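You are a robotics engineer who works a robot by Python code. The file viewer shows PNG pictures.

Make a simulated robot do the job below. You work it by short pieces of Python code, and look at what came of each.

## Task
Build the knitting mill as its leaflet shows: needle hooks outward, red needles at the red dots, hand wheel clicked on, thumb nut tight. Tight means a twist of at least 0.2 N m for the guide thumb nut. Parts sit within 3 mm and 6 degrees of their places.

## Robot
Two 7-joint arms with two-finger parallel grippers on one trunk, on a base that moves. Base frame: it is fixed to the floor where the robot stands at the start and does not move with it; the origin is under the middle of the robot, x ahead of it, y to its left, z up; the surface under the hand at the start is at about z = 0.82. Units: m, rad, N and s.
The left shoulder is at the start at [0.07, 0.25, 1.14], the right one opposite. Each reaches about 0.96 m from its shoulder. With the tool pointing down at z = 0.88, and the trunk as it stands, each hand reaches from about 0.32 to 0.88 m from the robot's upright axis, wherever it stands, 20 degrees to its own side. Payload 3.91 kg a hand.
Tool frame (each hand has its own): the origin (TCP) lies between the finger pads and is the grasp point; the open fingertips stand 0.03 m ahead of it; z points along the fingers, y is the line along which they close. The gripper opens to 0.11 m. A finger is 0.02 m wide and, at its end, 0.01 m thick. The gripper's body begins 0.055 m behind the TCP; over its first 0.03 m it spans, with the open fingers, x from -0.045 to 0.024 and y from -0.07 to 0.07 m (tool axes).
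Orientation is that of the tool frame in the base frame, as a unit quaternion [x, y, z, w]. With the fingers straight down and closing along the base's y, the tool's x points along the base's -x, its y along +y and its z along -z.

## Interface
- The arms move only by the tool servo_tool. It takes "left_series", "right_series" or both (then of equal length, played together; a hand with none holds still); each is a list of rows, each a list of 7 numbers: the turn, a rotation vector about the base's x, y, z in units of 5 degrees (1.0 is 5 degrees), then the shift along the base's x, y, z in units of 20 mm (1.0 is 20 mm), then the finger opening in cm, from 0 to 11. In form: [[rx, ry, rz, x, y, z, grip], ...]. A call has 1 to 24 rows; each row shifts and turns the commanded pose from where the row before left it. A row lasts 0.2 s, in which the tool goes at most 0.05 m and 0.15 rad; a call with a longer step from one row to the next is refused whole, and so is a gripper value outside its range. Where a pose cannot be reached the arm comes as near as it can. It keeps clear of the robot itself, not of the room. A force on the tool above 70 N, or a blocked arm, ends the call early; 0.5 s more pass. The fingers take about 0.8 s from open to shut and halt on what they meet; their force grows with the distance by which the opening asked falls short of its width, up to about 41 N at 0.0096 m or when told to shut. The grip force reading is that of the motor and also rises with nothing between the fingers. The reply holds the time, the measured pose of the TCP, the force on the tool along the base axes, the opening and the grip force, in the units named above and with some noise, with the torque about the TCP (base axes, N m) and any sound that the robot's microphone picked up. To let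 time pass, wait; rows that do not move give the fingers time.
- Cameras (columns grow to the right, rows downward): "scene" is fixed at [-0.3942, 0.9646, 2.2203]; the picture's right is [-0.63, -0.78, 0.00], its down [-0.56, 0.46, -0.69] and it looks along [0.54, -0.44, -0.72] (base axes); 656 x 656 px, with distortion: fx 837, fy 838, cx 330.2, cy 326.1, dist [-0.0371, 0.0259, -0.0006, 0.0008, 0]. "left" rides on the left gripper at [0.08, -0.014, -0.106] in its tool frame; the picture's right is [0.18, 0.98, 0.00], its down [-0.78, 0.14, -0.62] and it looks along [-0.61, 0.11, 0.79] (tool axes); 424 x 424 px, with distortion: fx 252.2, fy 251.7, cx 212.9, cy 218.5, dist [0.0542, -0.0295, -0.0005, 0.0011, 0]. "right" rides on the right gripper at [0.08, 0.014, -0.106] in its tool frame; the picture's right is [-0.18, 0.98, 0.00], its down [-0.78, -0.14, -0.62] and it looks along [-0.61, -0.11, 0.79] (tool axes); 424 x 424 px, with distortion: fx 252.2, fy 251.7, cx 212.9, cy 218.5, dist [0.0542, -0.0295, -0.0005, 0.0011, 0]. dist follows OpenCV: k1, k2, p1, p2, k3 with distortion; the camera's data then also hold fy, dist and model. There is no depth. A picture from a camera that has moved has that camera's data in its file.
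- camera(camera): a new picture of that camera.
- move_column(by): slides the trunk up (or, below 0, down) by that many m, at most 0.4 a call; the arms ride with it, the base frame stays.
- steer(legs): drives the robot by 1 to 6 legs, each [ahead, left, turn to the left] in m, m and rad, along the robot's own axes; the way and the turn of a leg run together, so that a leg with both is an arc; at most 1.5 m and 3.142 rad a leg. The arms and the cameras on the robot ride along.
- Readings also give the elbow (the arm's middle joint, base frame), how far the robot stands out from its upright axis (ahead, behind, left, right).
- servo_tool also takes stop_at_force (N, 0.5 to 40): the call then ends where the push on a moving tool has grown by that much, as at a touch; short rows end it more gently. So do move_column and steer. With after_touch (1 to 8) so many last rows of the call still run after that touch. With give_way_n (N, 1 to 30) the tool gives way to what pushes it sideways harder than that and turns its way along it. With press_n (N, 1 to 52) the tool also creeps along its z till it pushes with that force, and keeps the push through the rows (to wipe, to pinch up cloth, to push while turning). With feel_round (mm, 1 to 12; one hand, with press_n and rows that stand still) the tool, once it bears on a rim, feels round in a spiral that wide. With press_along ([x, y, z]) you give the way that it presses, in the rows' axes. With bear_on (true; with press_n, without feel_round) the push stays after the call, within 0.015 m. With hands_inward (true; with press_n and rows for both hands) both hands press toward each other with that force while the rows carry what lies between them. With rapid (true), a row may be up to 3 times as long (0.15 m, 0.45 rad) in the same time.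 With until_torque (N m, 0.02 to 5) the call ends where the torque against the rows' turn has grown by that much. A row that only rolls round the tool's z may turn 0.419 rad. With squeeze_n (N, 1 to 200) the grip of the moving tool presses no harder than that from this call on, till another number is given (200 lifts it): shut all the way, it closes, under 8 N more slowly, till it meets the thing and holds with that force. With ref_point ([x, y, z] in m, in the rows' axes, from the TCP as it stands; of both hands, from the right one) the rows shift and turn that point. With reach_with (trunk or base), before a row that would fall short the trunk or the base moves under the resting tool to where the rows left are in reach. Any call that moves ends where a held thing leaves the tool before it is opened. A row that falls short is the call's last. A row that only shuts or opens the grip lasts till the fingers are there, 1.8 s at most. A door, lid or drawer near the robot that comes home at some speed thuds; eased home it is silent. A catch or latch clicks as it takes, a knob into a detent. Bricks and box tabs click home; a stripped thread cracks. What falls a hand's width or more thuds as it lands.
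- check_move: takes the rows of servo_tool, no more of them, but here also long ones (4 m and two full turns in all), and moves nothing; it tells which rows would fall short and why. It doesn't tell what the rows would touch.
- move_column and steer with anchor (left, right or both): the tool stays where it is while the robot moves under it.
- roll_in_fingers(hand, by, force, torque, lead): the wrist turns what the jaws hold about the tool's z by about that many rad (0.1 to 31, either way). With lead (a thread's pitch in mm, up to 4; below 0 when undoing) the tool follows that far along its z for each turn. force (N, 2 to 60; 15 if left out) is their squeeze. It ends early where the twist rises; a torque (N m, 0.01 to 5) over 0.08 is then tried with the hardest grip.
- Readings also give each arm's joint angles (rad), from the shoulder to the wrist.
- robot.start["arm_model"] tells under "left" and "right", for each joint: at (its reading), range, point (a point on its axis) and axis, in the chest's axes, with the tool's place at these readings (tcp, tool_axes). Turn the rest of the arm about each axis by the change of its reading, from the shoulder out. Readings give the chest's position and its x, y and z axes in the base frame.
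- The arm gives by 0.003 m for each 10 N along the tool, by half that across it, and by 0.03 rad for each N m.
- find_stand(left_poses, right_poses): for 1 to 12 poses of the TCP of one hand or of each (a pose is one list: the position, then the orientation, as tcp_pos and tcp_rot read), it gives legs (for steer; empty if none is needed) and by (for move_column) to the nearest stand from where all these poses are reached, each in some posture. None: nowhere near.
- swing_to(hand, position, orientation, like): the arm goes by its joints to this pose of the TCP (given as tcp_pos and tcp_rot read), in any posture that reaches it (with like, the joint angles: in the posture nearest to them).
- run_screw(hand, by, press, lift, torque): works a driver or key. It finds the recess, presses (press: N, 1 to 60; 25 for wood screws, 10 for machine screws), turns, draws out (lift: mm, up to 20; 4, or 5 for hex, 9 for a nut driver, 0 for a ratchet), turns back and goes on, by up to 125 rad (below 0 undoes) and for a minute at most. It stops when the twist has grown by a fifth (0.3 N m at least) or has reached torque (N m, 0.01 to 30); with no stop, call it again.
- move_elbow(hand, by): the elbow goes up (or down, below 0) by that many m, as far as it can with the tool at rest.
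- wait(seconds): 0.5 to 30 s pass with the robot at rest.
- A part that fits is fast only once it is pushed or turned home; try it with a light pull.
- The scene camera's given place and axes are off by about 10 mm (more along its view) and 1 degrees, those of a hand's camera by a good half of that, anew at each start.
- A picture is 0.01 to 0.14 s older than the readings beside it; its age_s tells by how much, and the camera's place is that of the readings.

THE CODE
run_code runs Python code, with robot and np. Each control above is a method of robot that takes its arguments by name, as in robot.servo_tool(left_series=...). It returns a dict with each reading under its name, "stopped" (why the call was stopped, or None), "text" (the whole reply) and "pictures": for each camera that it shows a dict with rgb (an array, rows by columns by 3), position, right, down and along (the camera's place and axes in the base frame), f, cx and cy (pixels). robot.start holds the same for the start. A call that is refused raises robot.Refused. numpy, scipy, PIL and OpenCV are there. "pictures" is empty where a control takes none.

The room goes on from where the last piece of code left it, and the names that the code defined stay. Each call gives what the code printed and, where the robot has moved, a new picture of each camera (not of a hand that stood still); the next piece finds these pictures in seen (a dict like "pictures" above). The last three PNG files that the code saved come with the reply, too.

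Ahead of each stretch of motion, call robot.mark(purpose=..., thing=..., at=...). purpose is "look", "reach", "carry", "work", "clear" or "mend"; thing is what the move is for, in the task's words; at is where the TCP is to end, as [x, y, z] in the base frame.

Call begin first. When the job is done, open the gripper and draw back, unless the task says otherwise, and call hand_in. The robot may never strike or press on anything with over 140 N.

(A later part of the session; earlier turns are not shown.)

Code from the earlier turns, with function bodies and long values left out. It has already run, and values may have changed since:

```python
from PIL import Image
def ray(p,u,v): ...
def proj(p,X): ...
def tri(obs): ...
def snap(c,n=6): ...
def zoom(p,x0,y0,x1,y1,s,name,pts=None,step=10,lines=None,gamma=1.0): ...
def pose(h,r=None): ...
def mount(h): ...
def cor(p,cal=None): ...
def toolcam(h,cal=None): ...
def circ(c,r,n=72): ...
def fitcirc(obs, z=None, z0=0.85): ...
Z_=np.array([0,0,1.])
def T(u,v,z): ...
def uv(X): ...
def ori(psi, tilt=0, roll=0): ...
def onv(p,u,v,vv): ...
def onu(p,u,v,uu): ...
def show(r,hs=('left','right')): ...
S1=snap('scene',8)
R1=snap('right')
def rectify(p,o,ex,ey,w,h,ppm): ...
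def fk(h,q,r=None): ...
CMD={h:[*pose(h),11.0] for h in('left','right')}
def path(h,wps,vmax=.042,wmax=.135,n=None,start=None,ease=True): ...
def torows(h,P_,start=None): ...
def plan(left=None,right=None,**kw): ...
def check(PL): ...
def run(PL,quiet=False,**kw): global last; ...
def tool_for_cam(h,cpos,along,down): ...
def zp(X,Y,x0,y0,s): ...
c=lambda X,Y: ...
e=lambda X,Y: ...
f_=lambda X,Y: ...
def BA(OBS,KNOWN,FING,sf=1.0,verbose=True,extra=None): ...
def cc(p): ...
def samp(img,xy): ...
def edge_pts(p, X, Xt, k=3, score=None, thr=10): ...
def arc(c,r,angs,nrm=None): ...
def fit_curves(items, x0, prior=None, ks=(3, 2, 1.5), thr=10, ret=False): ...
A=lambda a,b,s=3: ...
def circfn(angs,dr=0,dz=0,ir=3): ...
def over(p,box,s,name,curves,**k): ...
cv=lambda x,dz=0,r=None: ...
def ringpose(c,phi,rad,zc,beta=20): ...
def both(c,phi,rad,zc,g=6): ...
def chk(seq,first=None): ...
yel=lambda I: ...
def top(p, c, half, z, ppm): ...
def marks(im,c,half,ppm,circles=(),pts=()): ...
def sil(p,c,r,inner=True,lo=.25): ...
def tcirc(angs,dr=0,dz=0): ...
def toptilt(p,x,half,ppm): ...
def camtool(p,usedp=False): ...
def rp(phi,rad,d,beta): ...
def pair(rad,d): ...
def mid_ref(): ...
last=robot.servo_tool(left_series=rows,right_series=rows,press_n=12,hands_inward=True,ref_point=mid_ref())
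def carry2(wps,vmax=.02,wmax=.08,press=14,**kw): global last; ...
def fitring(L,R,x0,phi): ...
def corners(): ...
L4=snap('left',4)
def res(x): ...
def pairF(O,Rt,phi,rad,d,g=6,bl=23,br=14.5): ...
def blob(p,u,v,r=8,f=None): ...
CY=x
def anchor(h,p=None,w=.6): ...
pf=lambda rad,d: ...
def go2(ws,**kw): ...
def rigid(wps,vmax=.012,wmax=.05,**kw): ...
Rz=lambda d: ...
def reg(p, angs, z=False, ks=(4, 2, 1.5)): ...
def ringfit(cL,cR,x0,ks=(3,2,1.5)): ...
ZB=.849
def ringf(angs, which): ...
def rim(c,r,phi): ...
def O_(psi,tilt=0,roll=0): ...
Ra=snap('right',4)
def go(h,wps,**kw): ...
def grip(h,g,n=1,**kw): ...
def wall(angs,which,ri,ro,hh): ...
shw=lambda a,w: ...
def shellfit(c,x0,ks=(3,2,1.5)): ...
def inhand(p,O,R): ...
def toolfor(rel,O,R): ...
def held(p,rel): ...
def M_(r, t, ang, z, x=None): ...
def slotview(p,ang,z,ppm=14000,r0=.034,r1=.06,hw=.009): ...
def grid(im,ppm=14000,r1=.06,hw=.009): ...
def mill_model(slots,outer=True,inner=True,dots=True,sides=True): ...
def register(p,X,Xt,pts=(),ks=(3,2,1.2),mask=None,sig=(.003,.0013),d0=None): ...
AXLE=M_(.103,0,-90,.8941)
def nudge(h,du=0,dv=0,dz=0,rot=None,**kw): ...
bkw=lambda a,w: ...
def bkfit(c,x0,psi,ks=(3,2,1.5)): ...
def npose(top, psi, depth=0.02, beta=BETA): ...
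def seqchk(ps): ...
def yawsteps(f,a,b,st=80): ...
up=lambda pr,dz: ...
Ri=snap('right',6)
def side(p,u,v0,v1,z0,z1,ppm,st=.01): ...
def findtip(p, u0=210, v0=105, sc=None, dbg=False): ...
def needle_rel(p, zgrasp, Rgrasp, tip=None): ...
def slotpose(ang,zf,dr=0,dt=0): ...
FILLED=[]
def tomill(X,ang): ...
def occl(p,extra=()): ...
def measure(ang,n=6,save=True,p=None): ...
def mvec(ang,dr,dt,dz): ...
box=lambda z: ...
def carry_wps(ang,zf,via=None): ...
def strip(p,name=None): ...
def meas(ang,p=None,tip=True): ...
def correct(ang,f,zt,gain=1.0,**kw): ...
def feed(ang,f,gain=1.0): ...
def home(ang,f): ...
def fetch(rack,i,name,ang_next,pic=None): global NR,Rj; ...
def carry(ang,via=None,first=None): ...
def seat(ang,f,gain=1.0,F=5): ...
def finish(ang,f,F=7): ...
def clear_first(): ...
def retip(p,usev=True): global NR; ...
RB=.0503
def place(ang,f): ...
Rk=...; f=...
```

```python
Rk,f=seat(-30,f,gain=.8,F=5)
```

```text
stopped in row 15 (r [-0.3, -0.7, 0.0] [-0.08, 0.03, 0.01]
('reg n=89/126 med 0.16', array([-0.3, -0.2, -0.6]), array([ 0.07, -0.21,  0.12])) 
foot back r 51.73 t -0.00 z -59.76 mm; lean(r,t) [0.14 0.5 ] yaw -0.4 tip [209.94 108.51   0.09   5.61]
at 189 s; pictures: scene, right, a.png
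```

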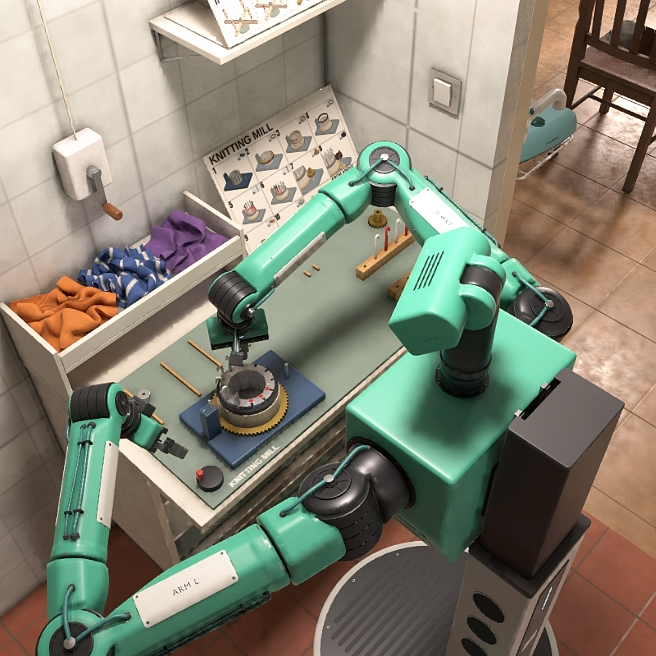

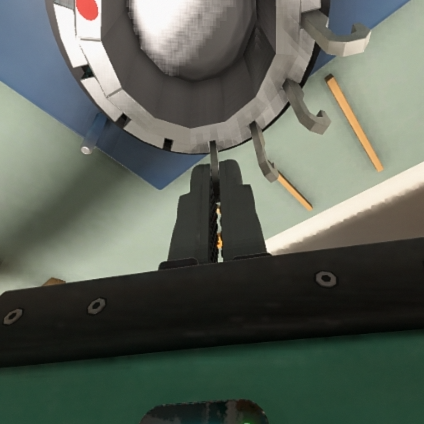

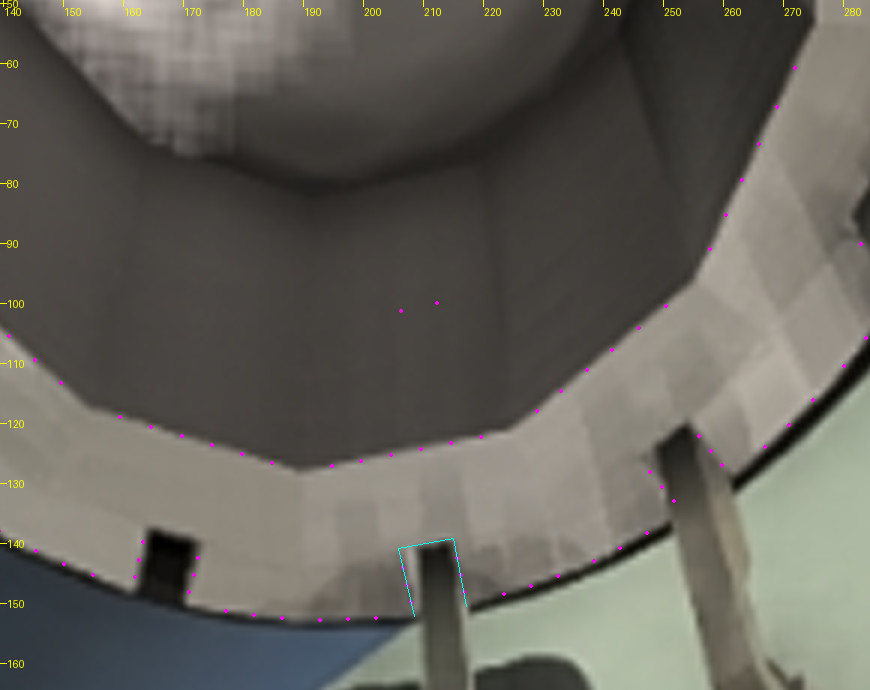

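```python
def place(ang,f):
    if abs(f[1])>.0028 or abs(f[0]-RB)>.003 or f[2]-CY[2]<.0005: print('large offset'); return Rk,f
    p,f=seat(ang,f,gain=.8,F=5.5)
    if -.0585<f[2]-CY[2]<-.025: p,f=finish(ang,f)
    return p,f
FILLED.append(-30)
if fetch(2,1,'white needle 7',-60,Rk):
    Rk,f,lean,yaw=carry(-60); import shutil; shutil.copy('a.png','c.png')
    Rk,f=place(-60,f)
```

```text
rows 14 at grasp: du -2.8 dv -1.0 dz -2.5 elbow [ 0.3733 -0.2826  1.2037] [-0.5, 0.6, 0.3]
grip 0.0034 [1.7, 0.2, 0.0] [0.02, -0.17, 0.03]
tip [210.69 102.15   0.07   6.48] [0.0225 0.0004 0.1032] [0.5, 0.2, 0.7] None
14 every row is in reach
None [-0.1, 0.2, -0.7] [1.974, 0.168, -1.815, 1.74, -1.316, 1.532, -0.546] elbow [0.5398 0.0066 1.2922]
retip [210.41 102.51 102.15   0.07   6.78]
('reg n=102/137 med 0.12', array([-0.6,  0.1, -0.6]), array([ 0.08, -0.14,  0.01])) 
foot back r 49.93 t -1.07 z 5.44 mm; lean(r,t) [-0.2   0.04] yaw -0.3 tip [210.41 102.51   0.07   6.78]
stopped in row 15 (r [1.8, 0.9, 0.1] [0.07, -0.07, -0.02]
('reg n=97/137 med 0.14', array([ 0.6, -0.2, -0. ]), array([ 0.03, -0.29,  0.06])) 
foot back r 49.33 t -0.35 z -59.64 mm; lean(r,t) [-0.4   0.11] yaw -0.4 tip [209.55 101.47   0.09   3.85]
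at 204 s; pictures: scene, right, b.png, c.png, a.png
```

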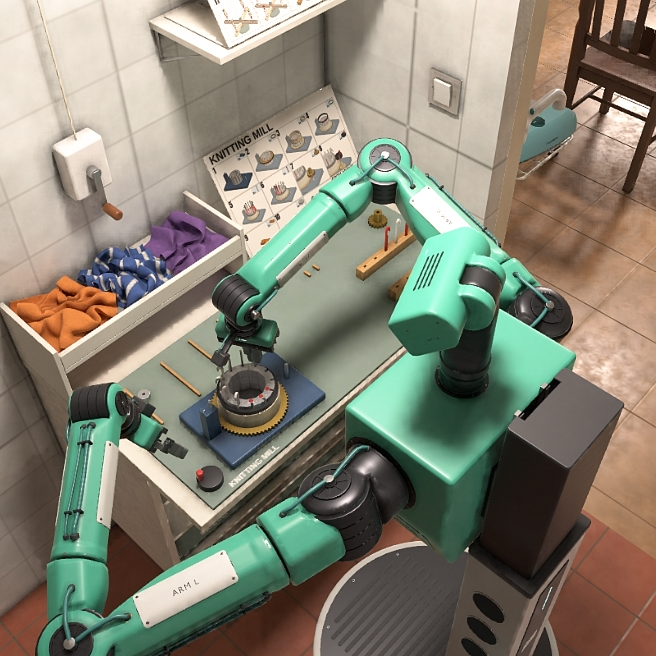

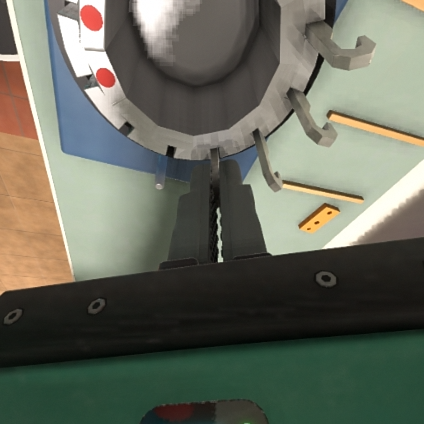

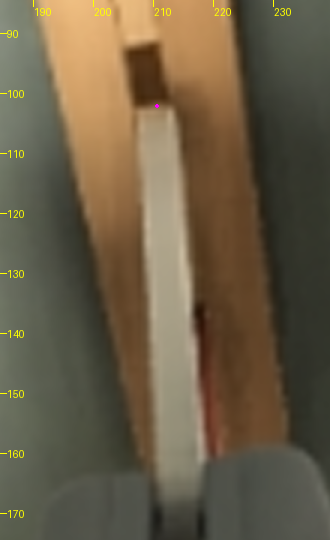

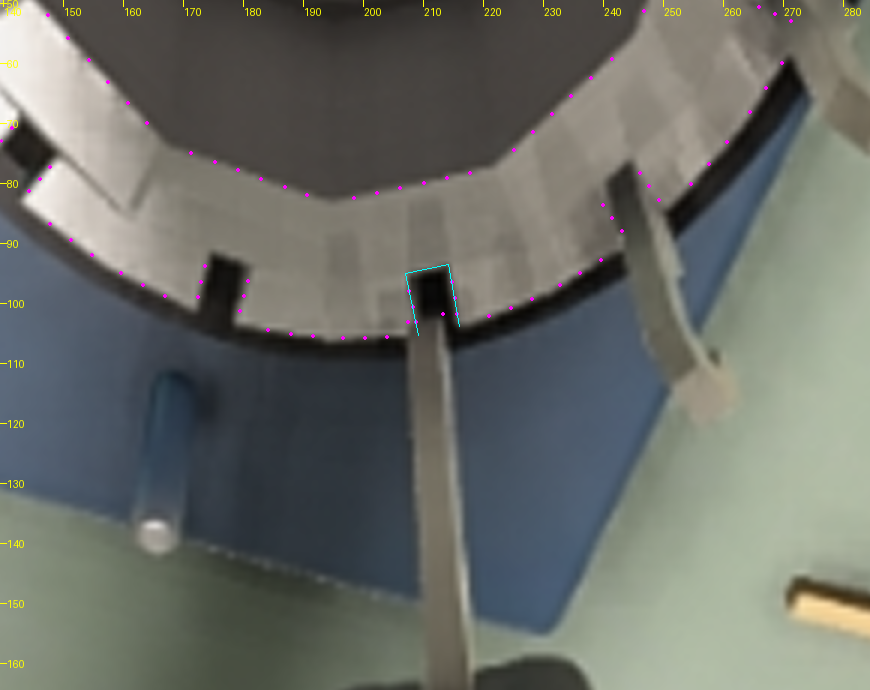

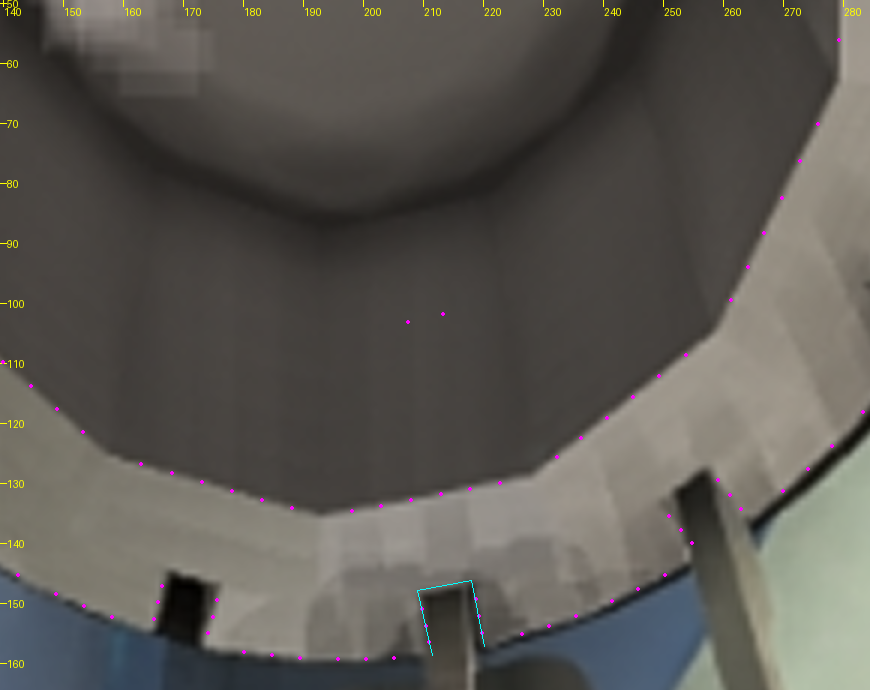

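```python
FILLED.append(-60)
if fetch(2,3,'white needle 8',-90,Rk):
    Rk,f,lean,yaw=carry(-90,first=clear_first()); shutil.copy('a.png','c.png')
    Rk,f=place(-90,f)
```

```text
rows 16 at grasp: du 0.5 dv 0.5 dz -0.7 elbow [ 0.3444 -0.302   1.1963] [-0.6, -0.1, -1.0]
grip 0.0033 [0.4, -0.3, 0.2] [0.0, 0.03, -0.01]
tip [210.22 102.26   0.08   6.62] [0.0219 0.0003 0.1052] [-0.9, 0.1, 0.1] None
16 every row is in reach
None [1.3, 0.3, 0.6] [1.991, 0.175, -1.824, 1.752, -1.194, 1.546, -0.045] elbow [0.5337 0.0064 1.2974]
retip [210.47 103.13 102.26   0.07   6.95]
('reg n=116/148 med 0.12', array([ 1.6,  0.3, -0. ]), array([ 0.02, -0.38,  0.05])) 
foot back r 51.18 t 0.27 z 6.02 mm; lean(r,t) [-0.24  0.46] yaw -0.1 tip [210.47 103.13   0.07   6.95]
stopped in row 15 (r [0.1, 0.2, 0.9] [0.03, -0.02, 0.0]
('reg n=110/148 med 0.15', array([ 1.9, -0. ,  0.7]), array([ 0.02, -0.83, -0.03])) 
foot back r 51.48 t -1.15 z -59.90 mm; lean(r,t) [-0.23  0.65] yaw -0.3 tip [209.24 103.85   0.11   4.93]
at 220 s; pictures: scene, right, b.png, c.png, a.png
```

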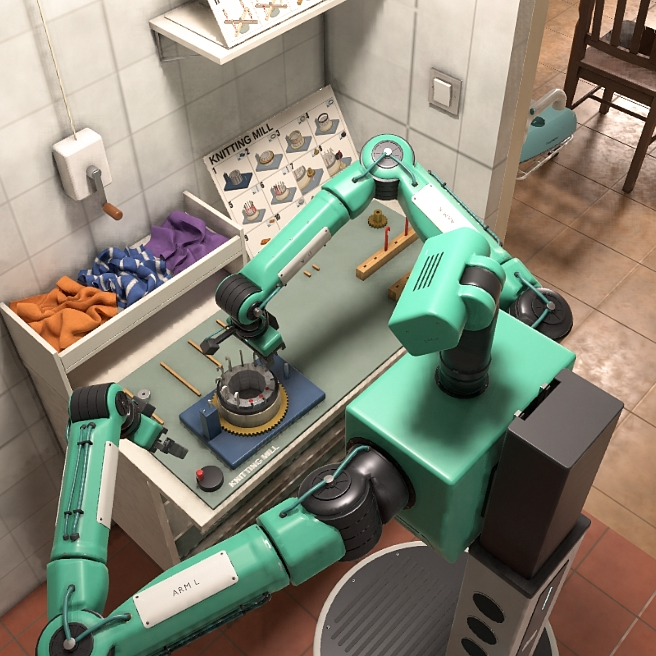

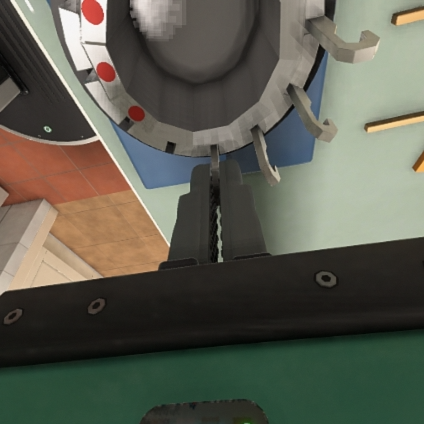

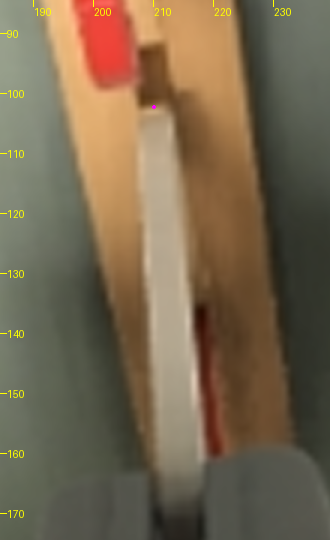

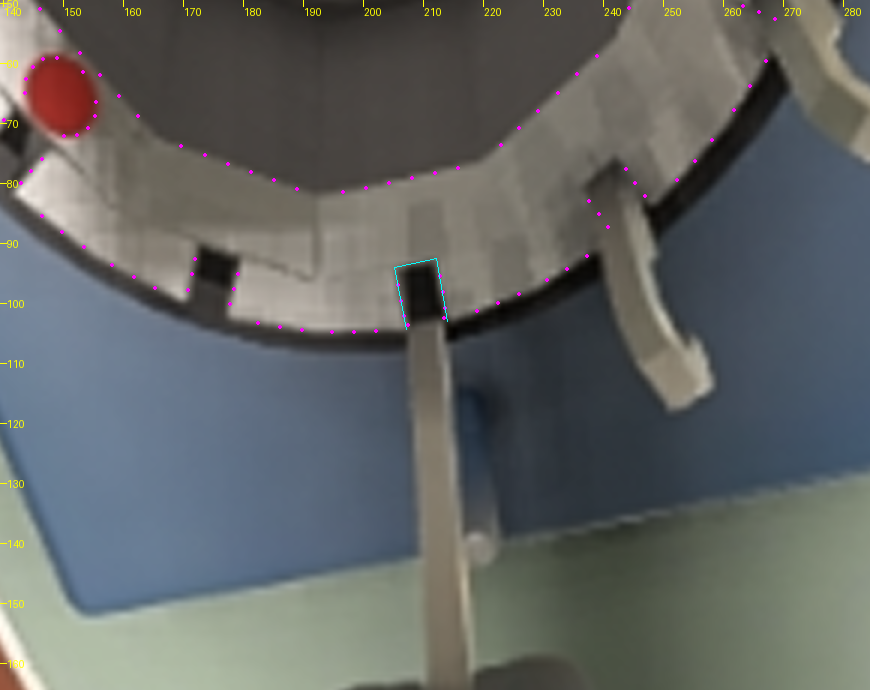

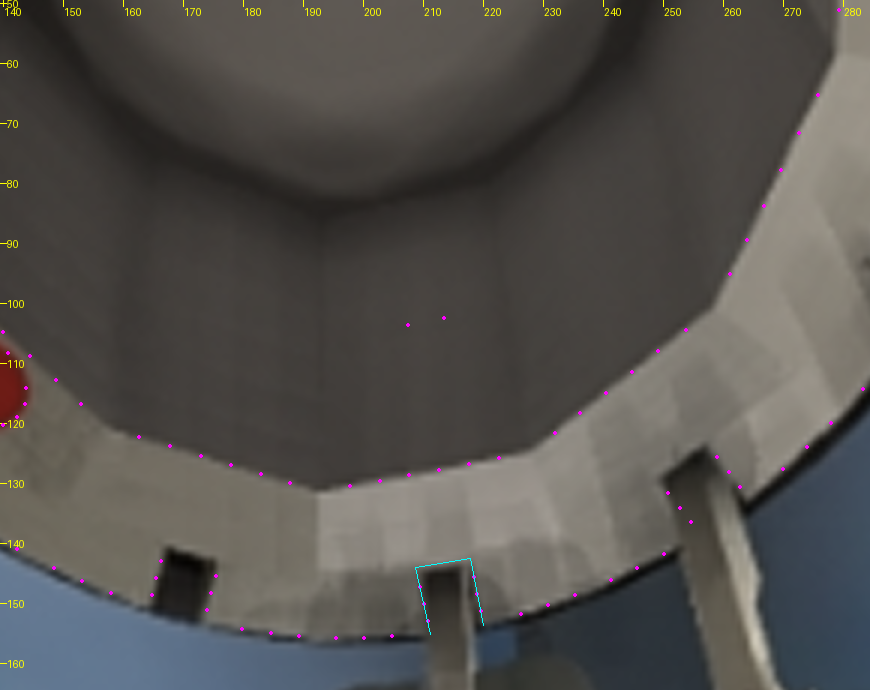

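```python
FILLED.append(-90)
if fetch(2,5,'white needle 9',-120,Rk):
    Rk,f,lean,yaw=carry(-120,first=clear_first(),via=(.575,.19)); shutil.copy('a.png','c.png')
    Rk,f=place(-120,f)
```

```text
rows 17 at grasp: du 0.4 dv -1.0 dz 0.6 elbow [ 0.3233 -0.3117  1.1907] [0.0, -0.6, 0.6]
grip 0.0034 [-0.8, 0.2, 0.6] [0.04, 0.04, 0.01]
tip [210.72 103.58   0.07   6.19] [0.0207 0.0001 0.1068] [0.6, 0.2, 0.2] None
18 every row is in reach
None [-0.3, -0.6, -0.4] [2.03, 0.161, -1.857, 1.768, -1.063, 1.484, 0.471] elbow [0.5278 0.0106 1.3138]
retip [210.7  105.12 103.58   0.06   4.36]
('reg n=126/159 med 0.12', array([ 1. , -0.4,  1. ]), array([-0.  , -0.09,  0.19])) 
foot back r 51.66 t -0.10 z 5.00 mm; lean(r,t) [-0.08 -0.78] yaw -0.2 tip [210.7  105.12   0.06   4.36]
stopped in row 15 (r [-0.3, 0.7, 0.2] [-0.03, -0.01, 0.02]
('reg n=116/159 med 0.16', array([ 0.5,  0.7, -0.4]), array([ 0.14, -0.47,  0.1 ])) 
foot back r 49.96 t 0.24 z -60.49 mm; lean(r,t) [ 0.1  -0.51] yaw -0.4 tip [208.57 102.5    0.13   4.47]
at 237 s; pictures: scene, right, b.png, c.png, a.png
```

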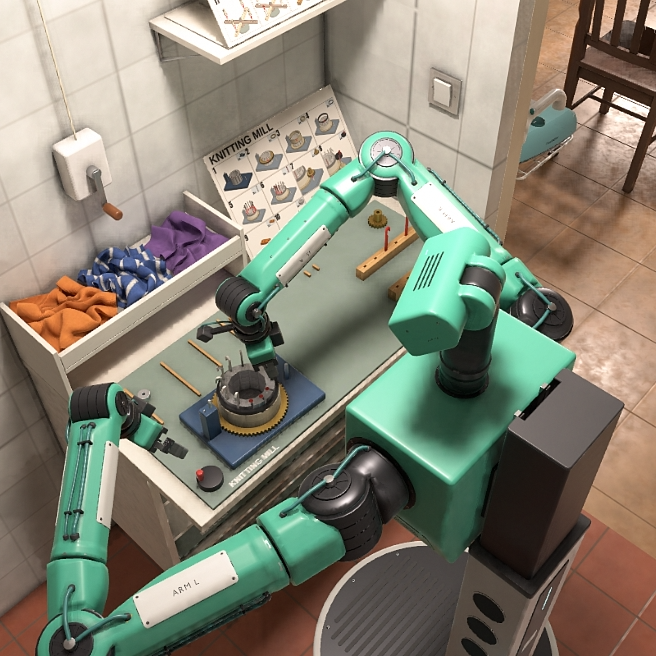

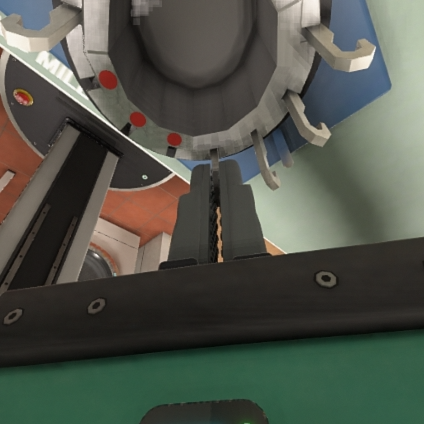

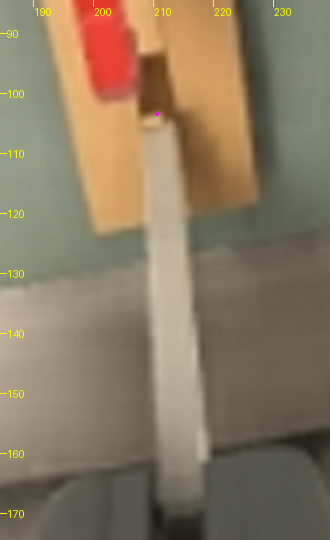

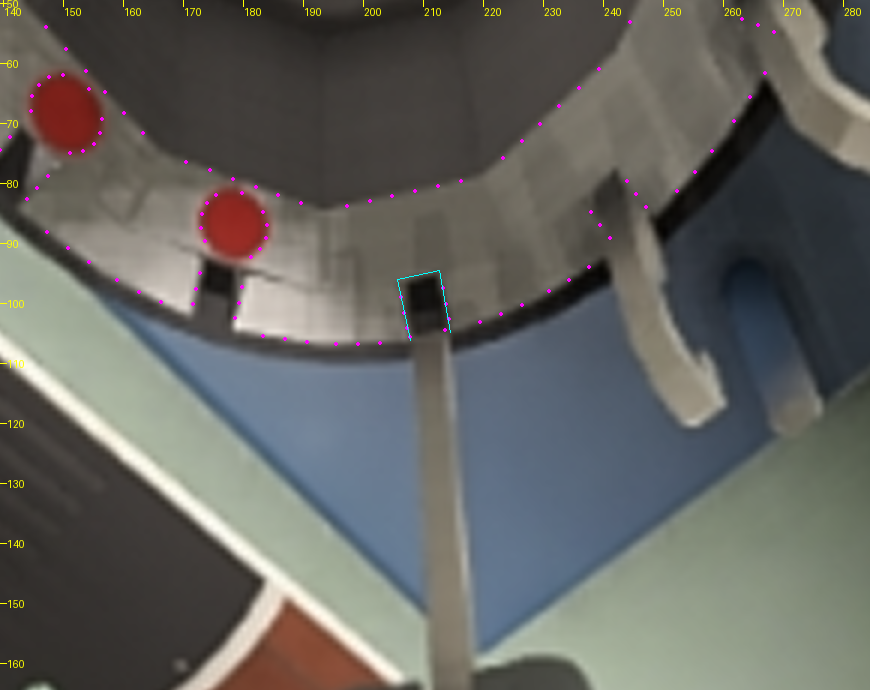

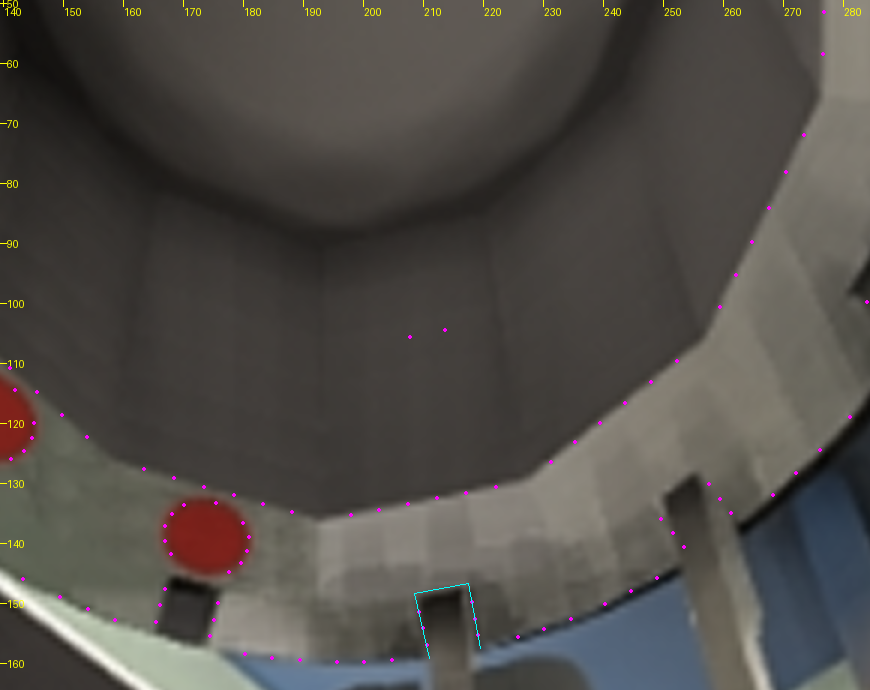

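```python
FILLED.append(-120)
if fetch(2,2,'red needle 1',-210,Rk):
    Rk,f,lean,yaw=carry(-210,via=(.522,.28))
```

```text
rows 15 at grasp: du 0.3 dv -0.7 dz 0.9 elbow [ 0.361  -0.2912  1.2067] [-0.1, 0.8, 0.5]
grip 0.0033 [-1.0, -0.1, 0.5] [0.03, 0.02, -0.01]
tip [210.32 101.92   0.08   4.95] [0.0218 0.0003 0.1069] [-0.4, -0.1, -0.5] None
18 every row is in reach
None [-0.4, -0.4, -0.2] [2.171, 0.068, -2.009, 1.738, -0.771, 1.084, 1.888] elbow [0.5049 0.0446 1.3589]
retip [210.37 101.51 101.92   0.06   5.88]
('reg n=120/159 med 0.10', array([ 0.1,  0.3, -0.2]), array([ 0.4 , -0.08,  0.41])) 
foot back r 50.74 t 1.46 z 3.83 mm; lean(r,t) [ 0.18 -1.33] yaw -0.4 tip [210.37 101.51   0.06   5.88]
at 249 s; pictures: scene, right, b.png, a.png
```

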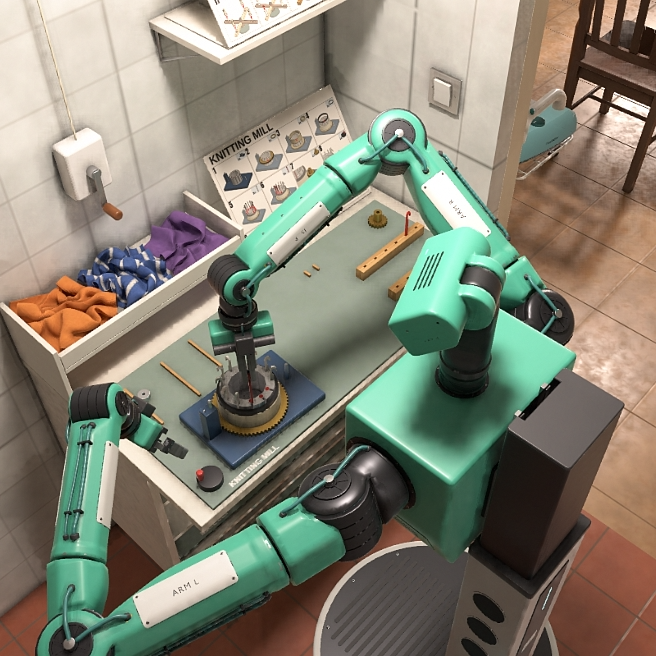

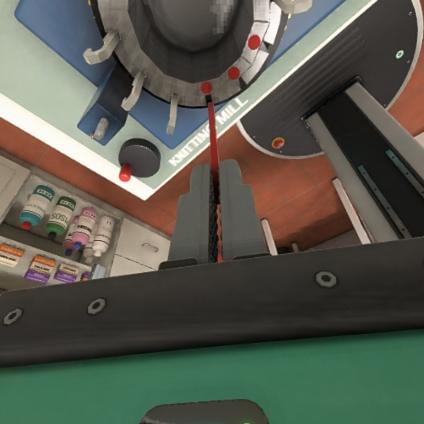

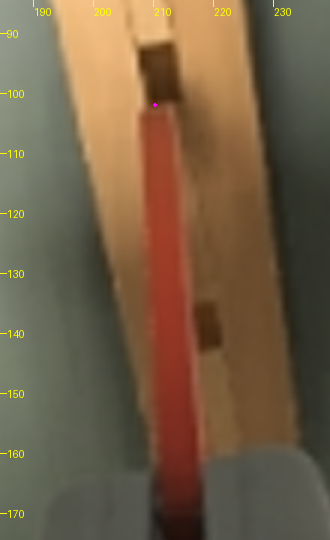

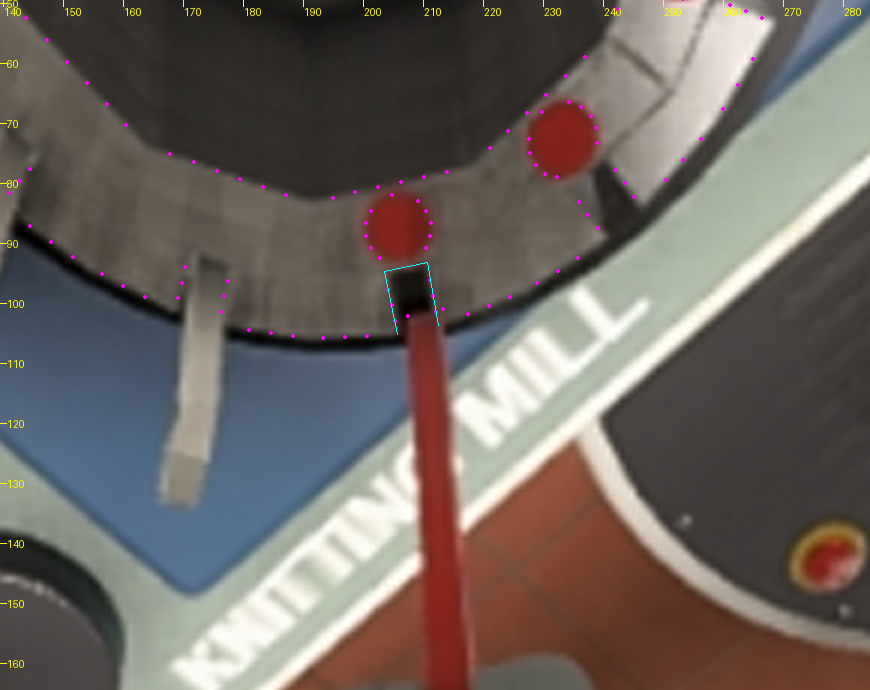

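```python
Rk,f=place(-210,f)
if f[2]-CY[2]<-.0585:
    FILLED.append(150)
    if fetch(2,4,'red needle 2',-180,Rk):
        Rk,f,lean,yaw=carry(-180,via=(.528,.25))
```

```text
stopped in row 15 (r [0.2, -0.1, 0.9] [-0.09, 0.03, 0.03]
('reg n=100/159 med 0.16', array([-1.3,  1.2,  0.8]), array([1.34, 0.  , 0.04])) 
foot back r 49.68 t 0.67 z -61.73 mm; lean(r,t) [ 1.23 -1.14] yaw -0.2 tip [210.25 105.45   0.08   4.4 ]
rows 20 at grasp: du 0.0 dv 1.1 dz 0.8 elbow [ 0.3366 -0.3073  1.1974] [1.1, -0.3, 0.3]
grip 0.0033 [0.2, -0.5, 0.0] [-0.02, -0.01, 0.01]
tip [209.83 100.42   0.08   5.53] [0.0229 0.0004 0.1066] [-0.6, 0.0, -0.3] None
18 every row is in reach
None [-0.3, 0.0, -1.2] [2.091, 0.115, -1.934, 1.751, -0.853, 1.251, 1.426] elbow [0.519  0.0272 1.3331]
retip [210.32 102.29 100.42   0.07   5.28]
('reg n=109/159 med 0.12', array([ 0.3,  0.7, -0.9]), array([ 0.13, -0.07,  0.15])) 
foot back r 50.22 t 1.46 z 3.00 mm; lean(r,t) [-0.15 -0.57] yaw -0.3 tip [210.32 102.29   0.07   5.28]
at 266 s; pictures: scene, right, b.png, a.png
```

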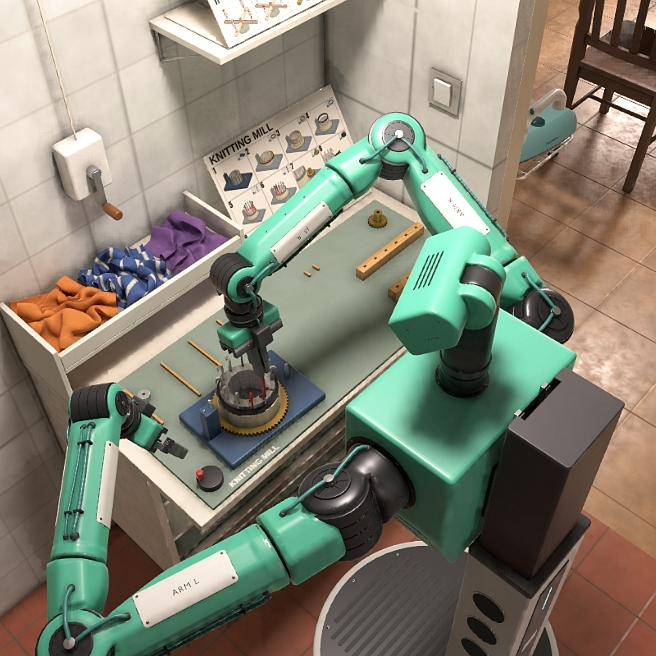

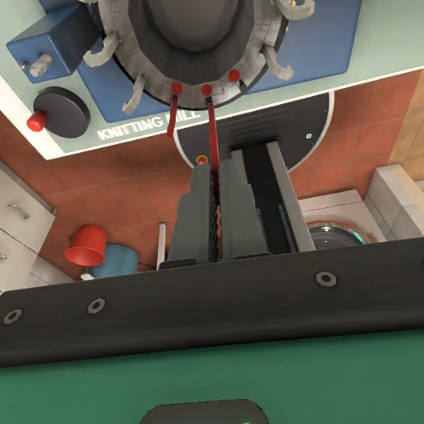

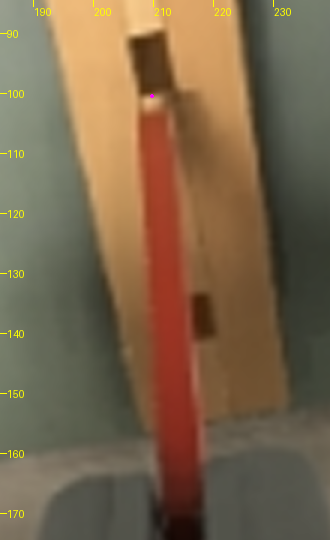

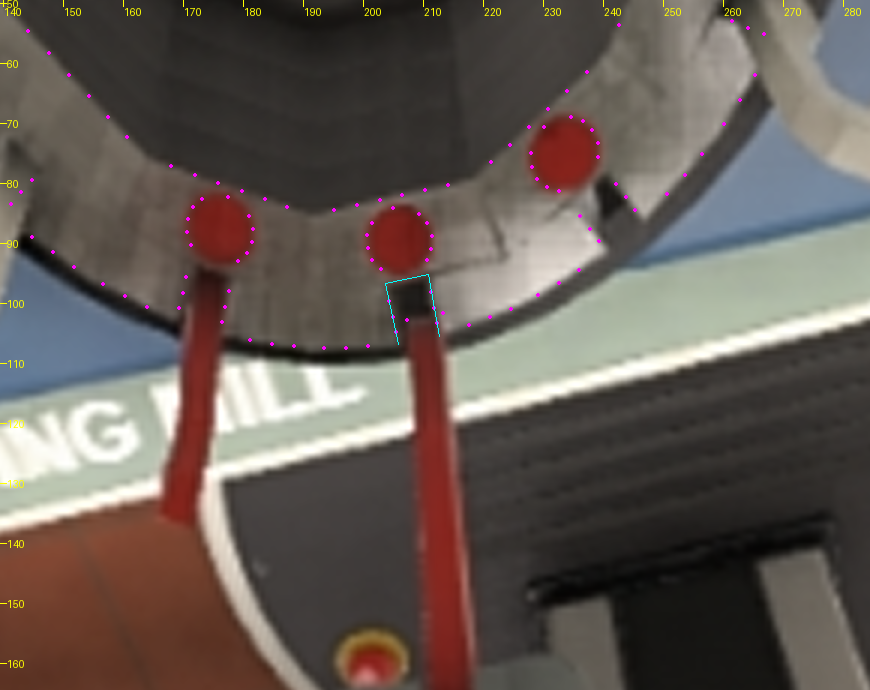

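```python
Rk,f=place(-180,f)
if f[2]-CY[2]<-.0585:
    FILLED.append(180)
    if fetch(1,3,'red needle 3',-150,Rk):
        Rk,f,lean,yaw=carry(-150,via=(.528,.27))
```

```text
stopped in row 15 (r [0.0, -1.1, -0.4] [-0.11, 0.04, 0.03]
('reg n=95/159 med 0.13', array([0.3, 0.8, 0.8]), array([ 0.06, -0.1 , -0.01])) 
foot back r 51.60 t 0.06 z -60.22 mm; lean(r,t) [-0.17 -0.63] yaw -0.2 tip [210.63 105.65   0.05   7.27]
rows 17 at grasp: du -1.4 dv -0.4 dz 0.6 elbow [ 0.2608 -0.3343  1.1763] [0.3, -0.3, 0.2]
grip 0.0034 [3.7, -0.2, -0.2] [0.02, -0.23, -0.02]
tip [210.85 103.46   0.05   4.5 ] [0.0208 0.0002 0.1067] [-0.1, -0.4, -0.4] None
16 every row is in reach
None [0.3, 1.2, 0.1] [2.056, 0.141, -1.888, 1.763, -0.956, 1.384, 0.956] elbow [0.526  0.0179 1.3238]
retip [210.77 104.19 103.46   0.05   5.62]
('reg n=98/159 med 0.09', array([ 1.6,  0.6, -0.4]), array([ 0.05, -0.06,  0.21])) 
foot back r 49.25 t 2.13 z 4.58 mm; lean(r,t) [ 0.16 -1.07] yaw 0.0 tip [210.77 104.19   0.05   5.62]
at 282 s; pictures: scene, right, b.png, a.png
```

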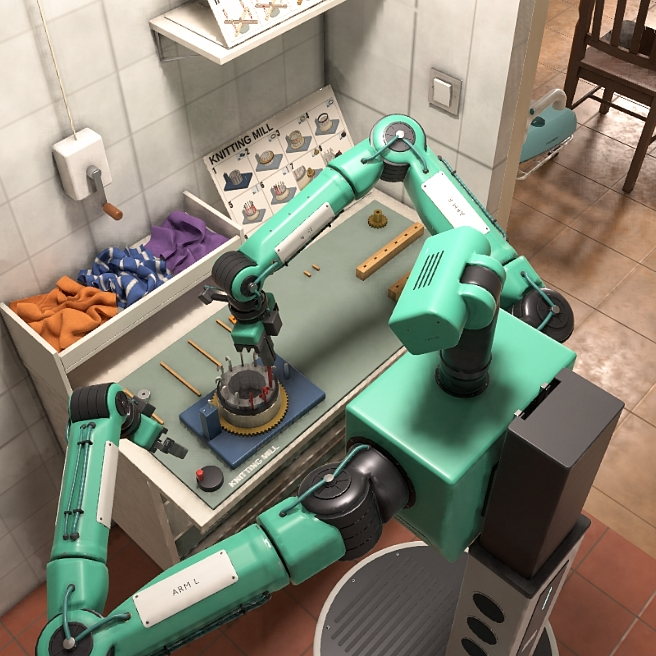

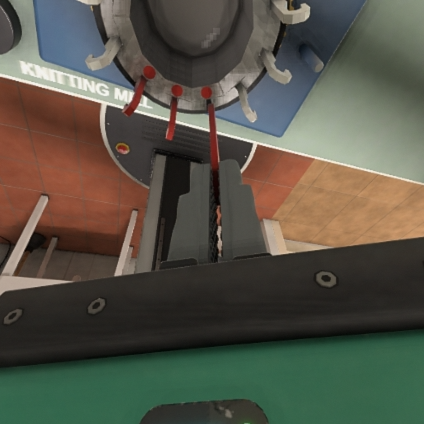

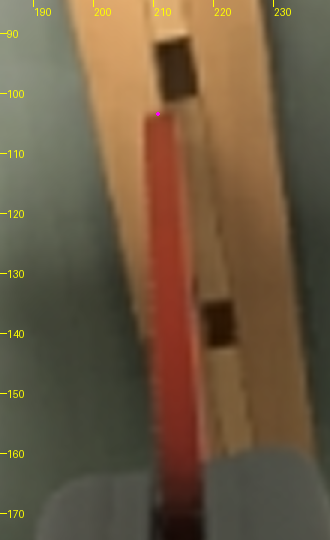

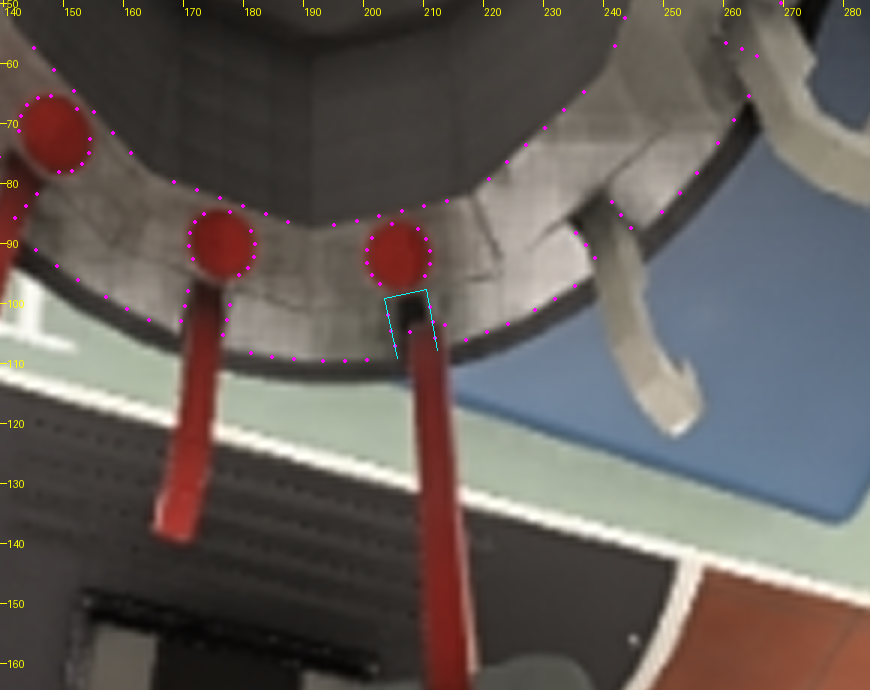

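```python
print(last['clock'], f, CY[2])
Rk,f=place(-150,f)
```

```text
282.0 [0.0492 0.0021 0.9238] 0.9192416921862392
stopped in row 15 (r [0.3, -0.2, -0.7] [-0.04, 0.0, 0.0]
('reg n=82/159 med 0.12', array([ 0.4, -0.1, -0.2]), array([ 0.05, -0.11,  0.18])) 
foot back r 51.69 t 0.22 z -60.30 mm; lean(r,t) [ 0.24 -0.98] yaw 0.0 tip [209.24 106.43   0.08   6.26]
at 286 s; pictures: scene, right, a.png
```

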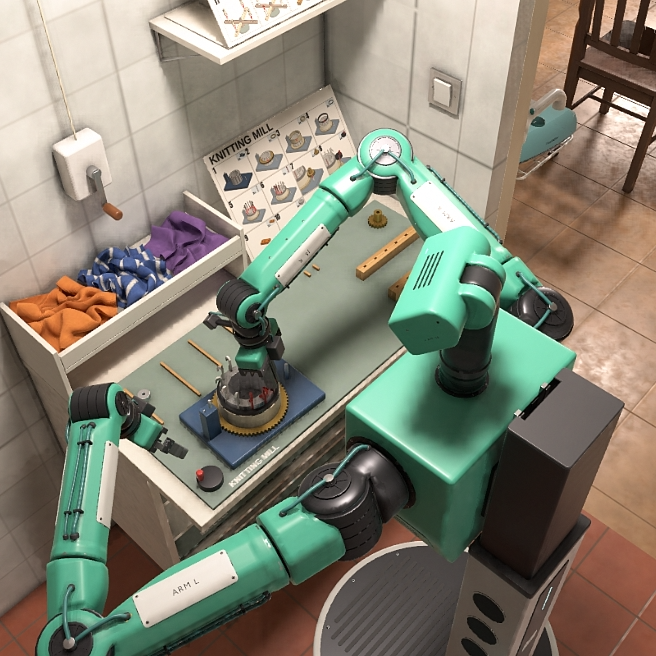

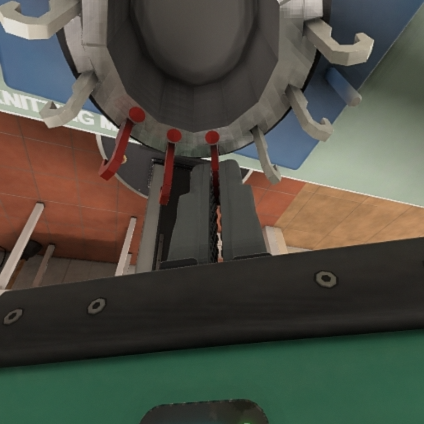

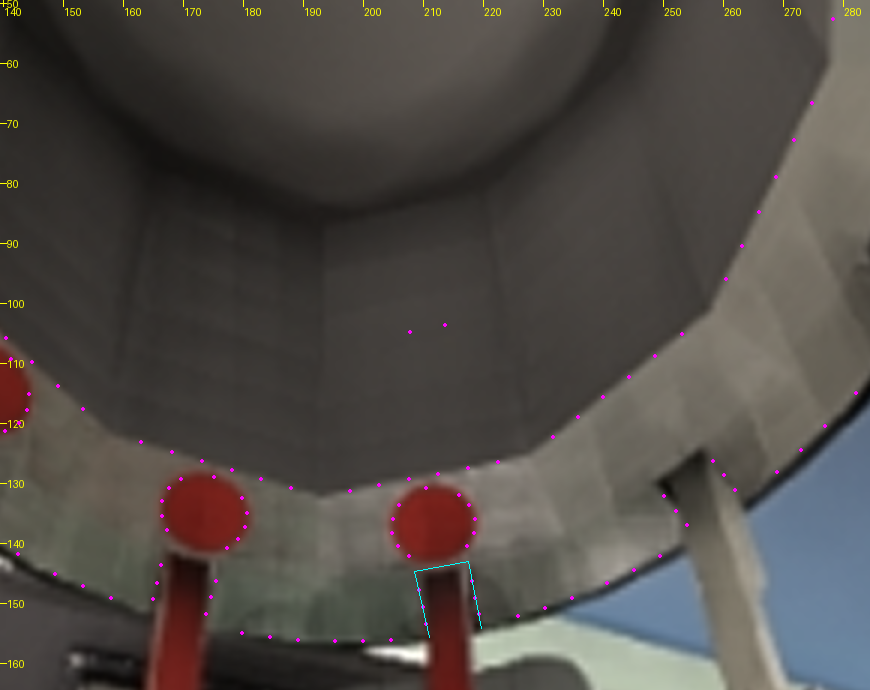

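```python
FILLED.append(210)
Xp,res_=tri([(cc(Ri),*zp(911,508,260,130,6)),(cc(S1),*zp(676,122,255,190,5.5)),(cc(R1),*zp(59,691,0,100,4.5))]); print(uv(Xp),res_)
PN=uv(Xp)
ims=[marks(top(cc(p),PN[:2],.035,z,7000),PN[:2],.035,7000,[(*PN[:2],r) for r in rs]) for p,z,rs in((Ri,PN[2],(.004,.01)),(Ri,.839,(.01,.024)),(Ra,.839,(.01,.024)),(S1,.839,(.01,.024)))]
Image.fromarray(np.vstack([np.hstack(ims[:2]),np.hstack(ims[2:])])).save('a.png')
zoom(L4,100,10,150,65,14,'b.png',pts=proj(cc(L4),[AXLE,AXLE*[1,1,0]+ZB*Z_]),step=5)
```

```text
[ 0.7842 -0.2505  0.8658] [0.0006563827630177091, 0.00017873581545438193, 0.0007454663585775089]
at 286 s; pictures: a.png, b.png
```

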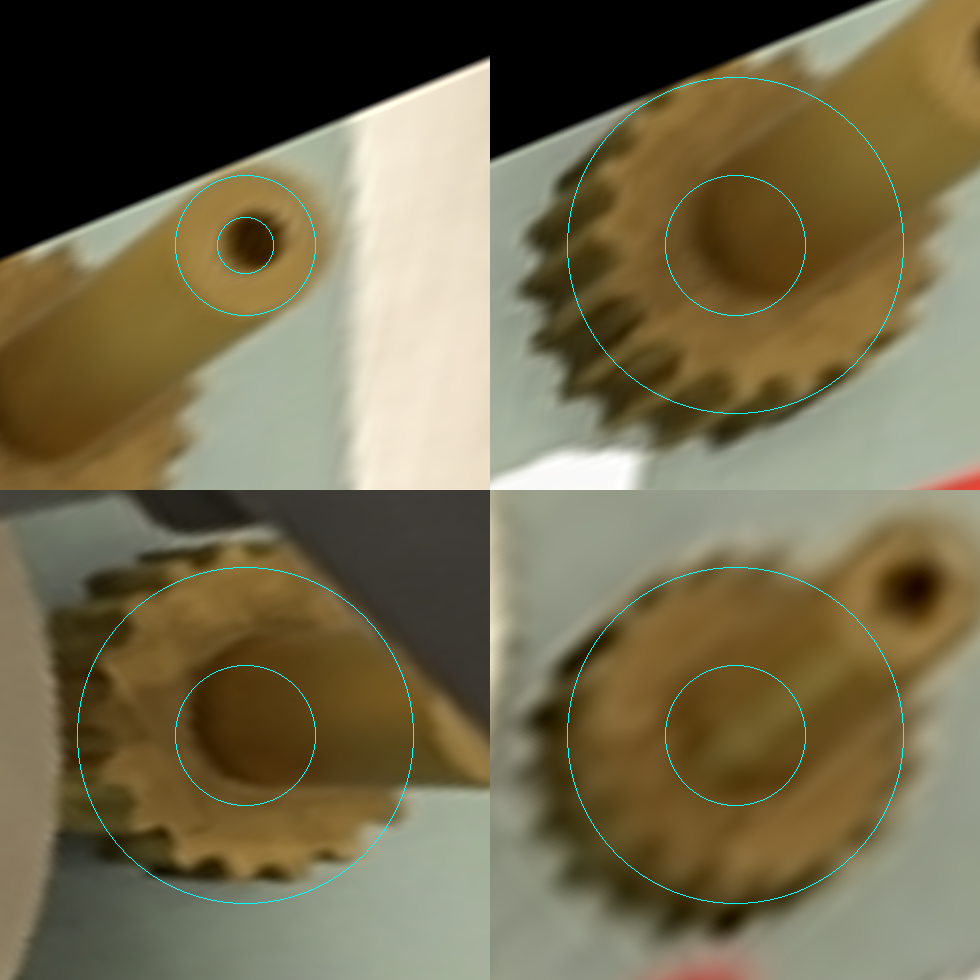

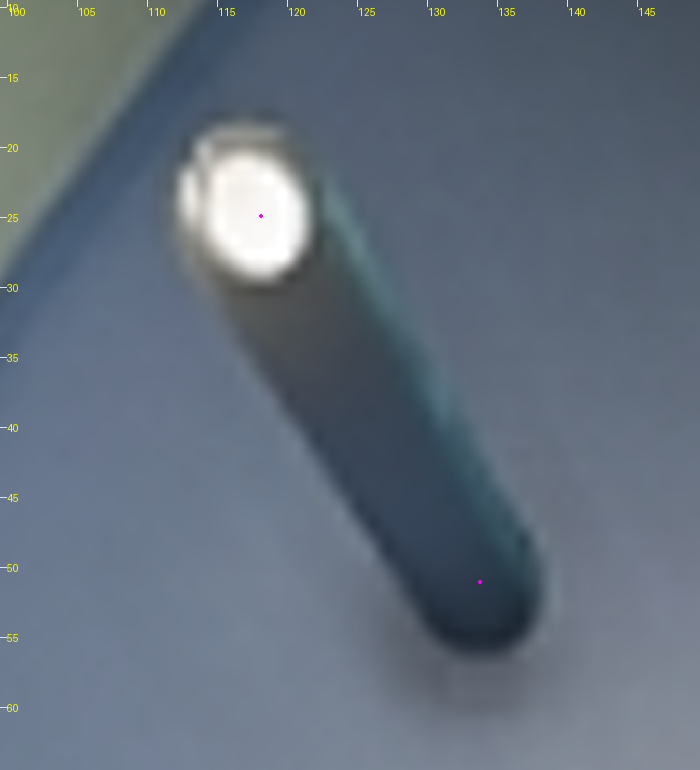

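```python
anchor('right',Rk,.7); p0,R0_,_=CMD['right']
robot.mark(purpose='clear',thing='red needle 3',at=list(p0+.036*Z_))
run({'right':[(p0,R0_,1.3),(p0+.010*Z_,R0_,1.3),(p0+.034*Z_,R0_,1.3)]},quiet=True)
Rm=snap('right',4)
robot.mark(purpose='reach',thing='pinion',at=list(T(.785,-.252,.881)))
PL=plan(right=[(T(.59,.22,1.015),O_(-135,9),2.5),(T(.74,-.15,.975),O_(-98,2),4),(T(.785,-.252,.93),O_(-90),4),(T(.785,-.252,.905),O_(-90),4)]); c=check(PL); print(len(PL['right']),c)
if 'every row' in c: run(PL)
Rn_=snap('right',6); Sm=snap('scene',6)
zoom(Rn_,160,100,280,220,8,'a.png'); zoom(Sm,190,330,310,450,8,'b.png')
```

```text
18 every row is in reach
stopped None t 291.9
right uv [ 0.7844 -0.2533  0.9044] psi -81.9 z [-0.0054 -0.0032 -1.    ] open 0.0404 gf 0.0 F [0.3, 0.1, 0.0] M [-0.01, -0.01, 0.02]
   q [1.744, 0.932, -2.035, 1.049, -1.316, 1.346, -1.504] elbow [ 0.4225 -0.2551  1.1749]
["right joints allow a turn about the tool's z of: [4.538, -1.396]"]
   err mm [-0.6469 -1.2791 -0.6   ] deg [-0.1852  0.3117 -0.1865]
at 292 s; pictures: scene, right, a.png, b.png
```

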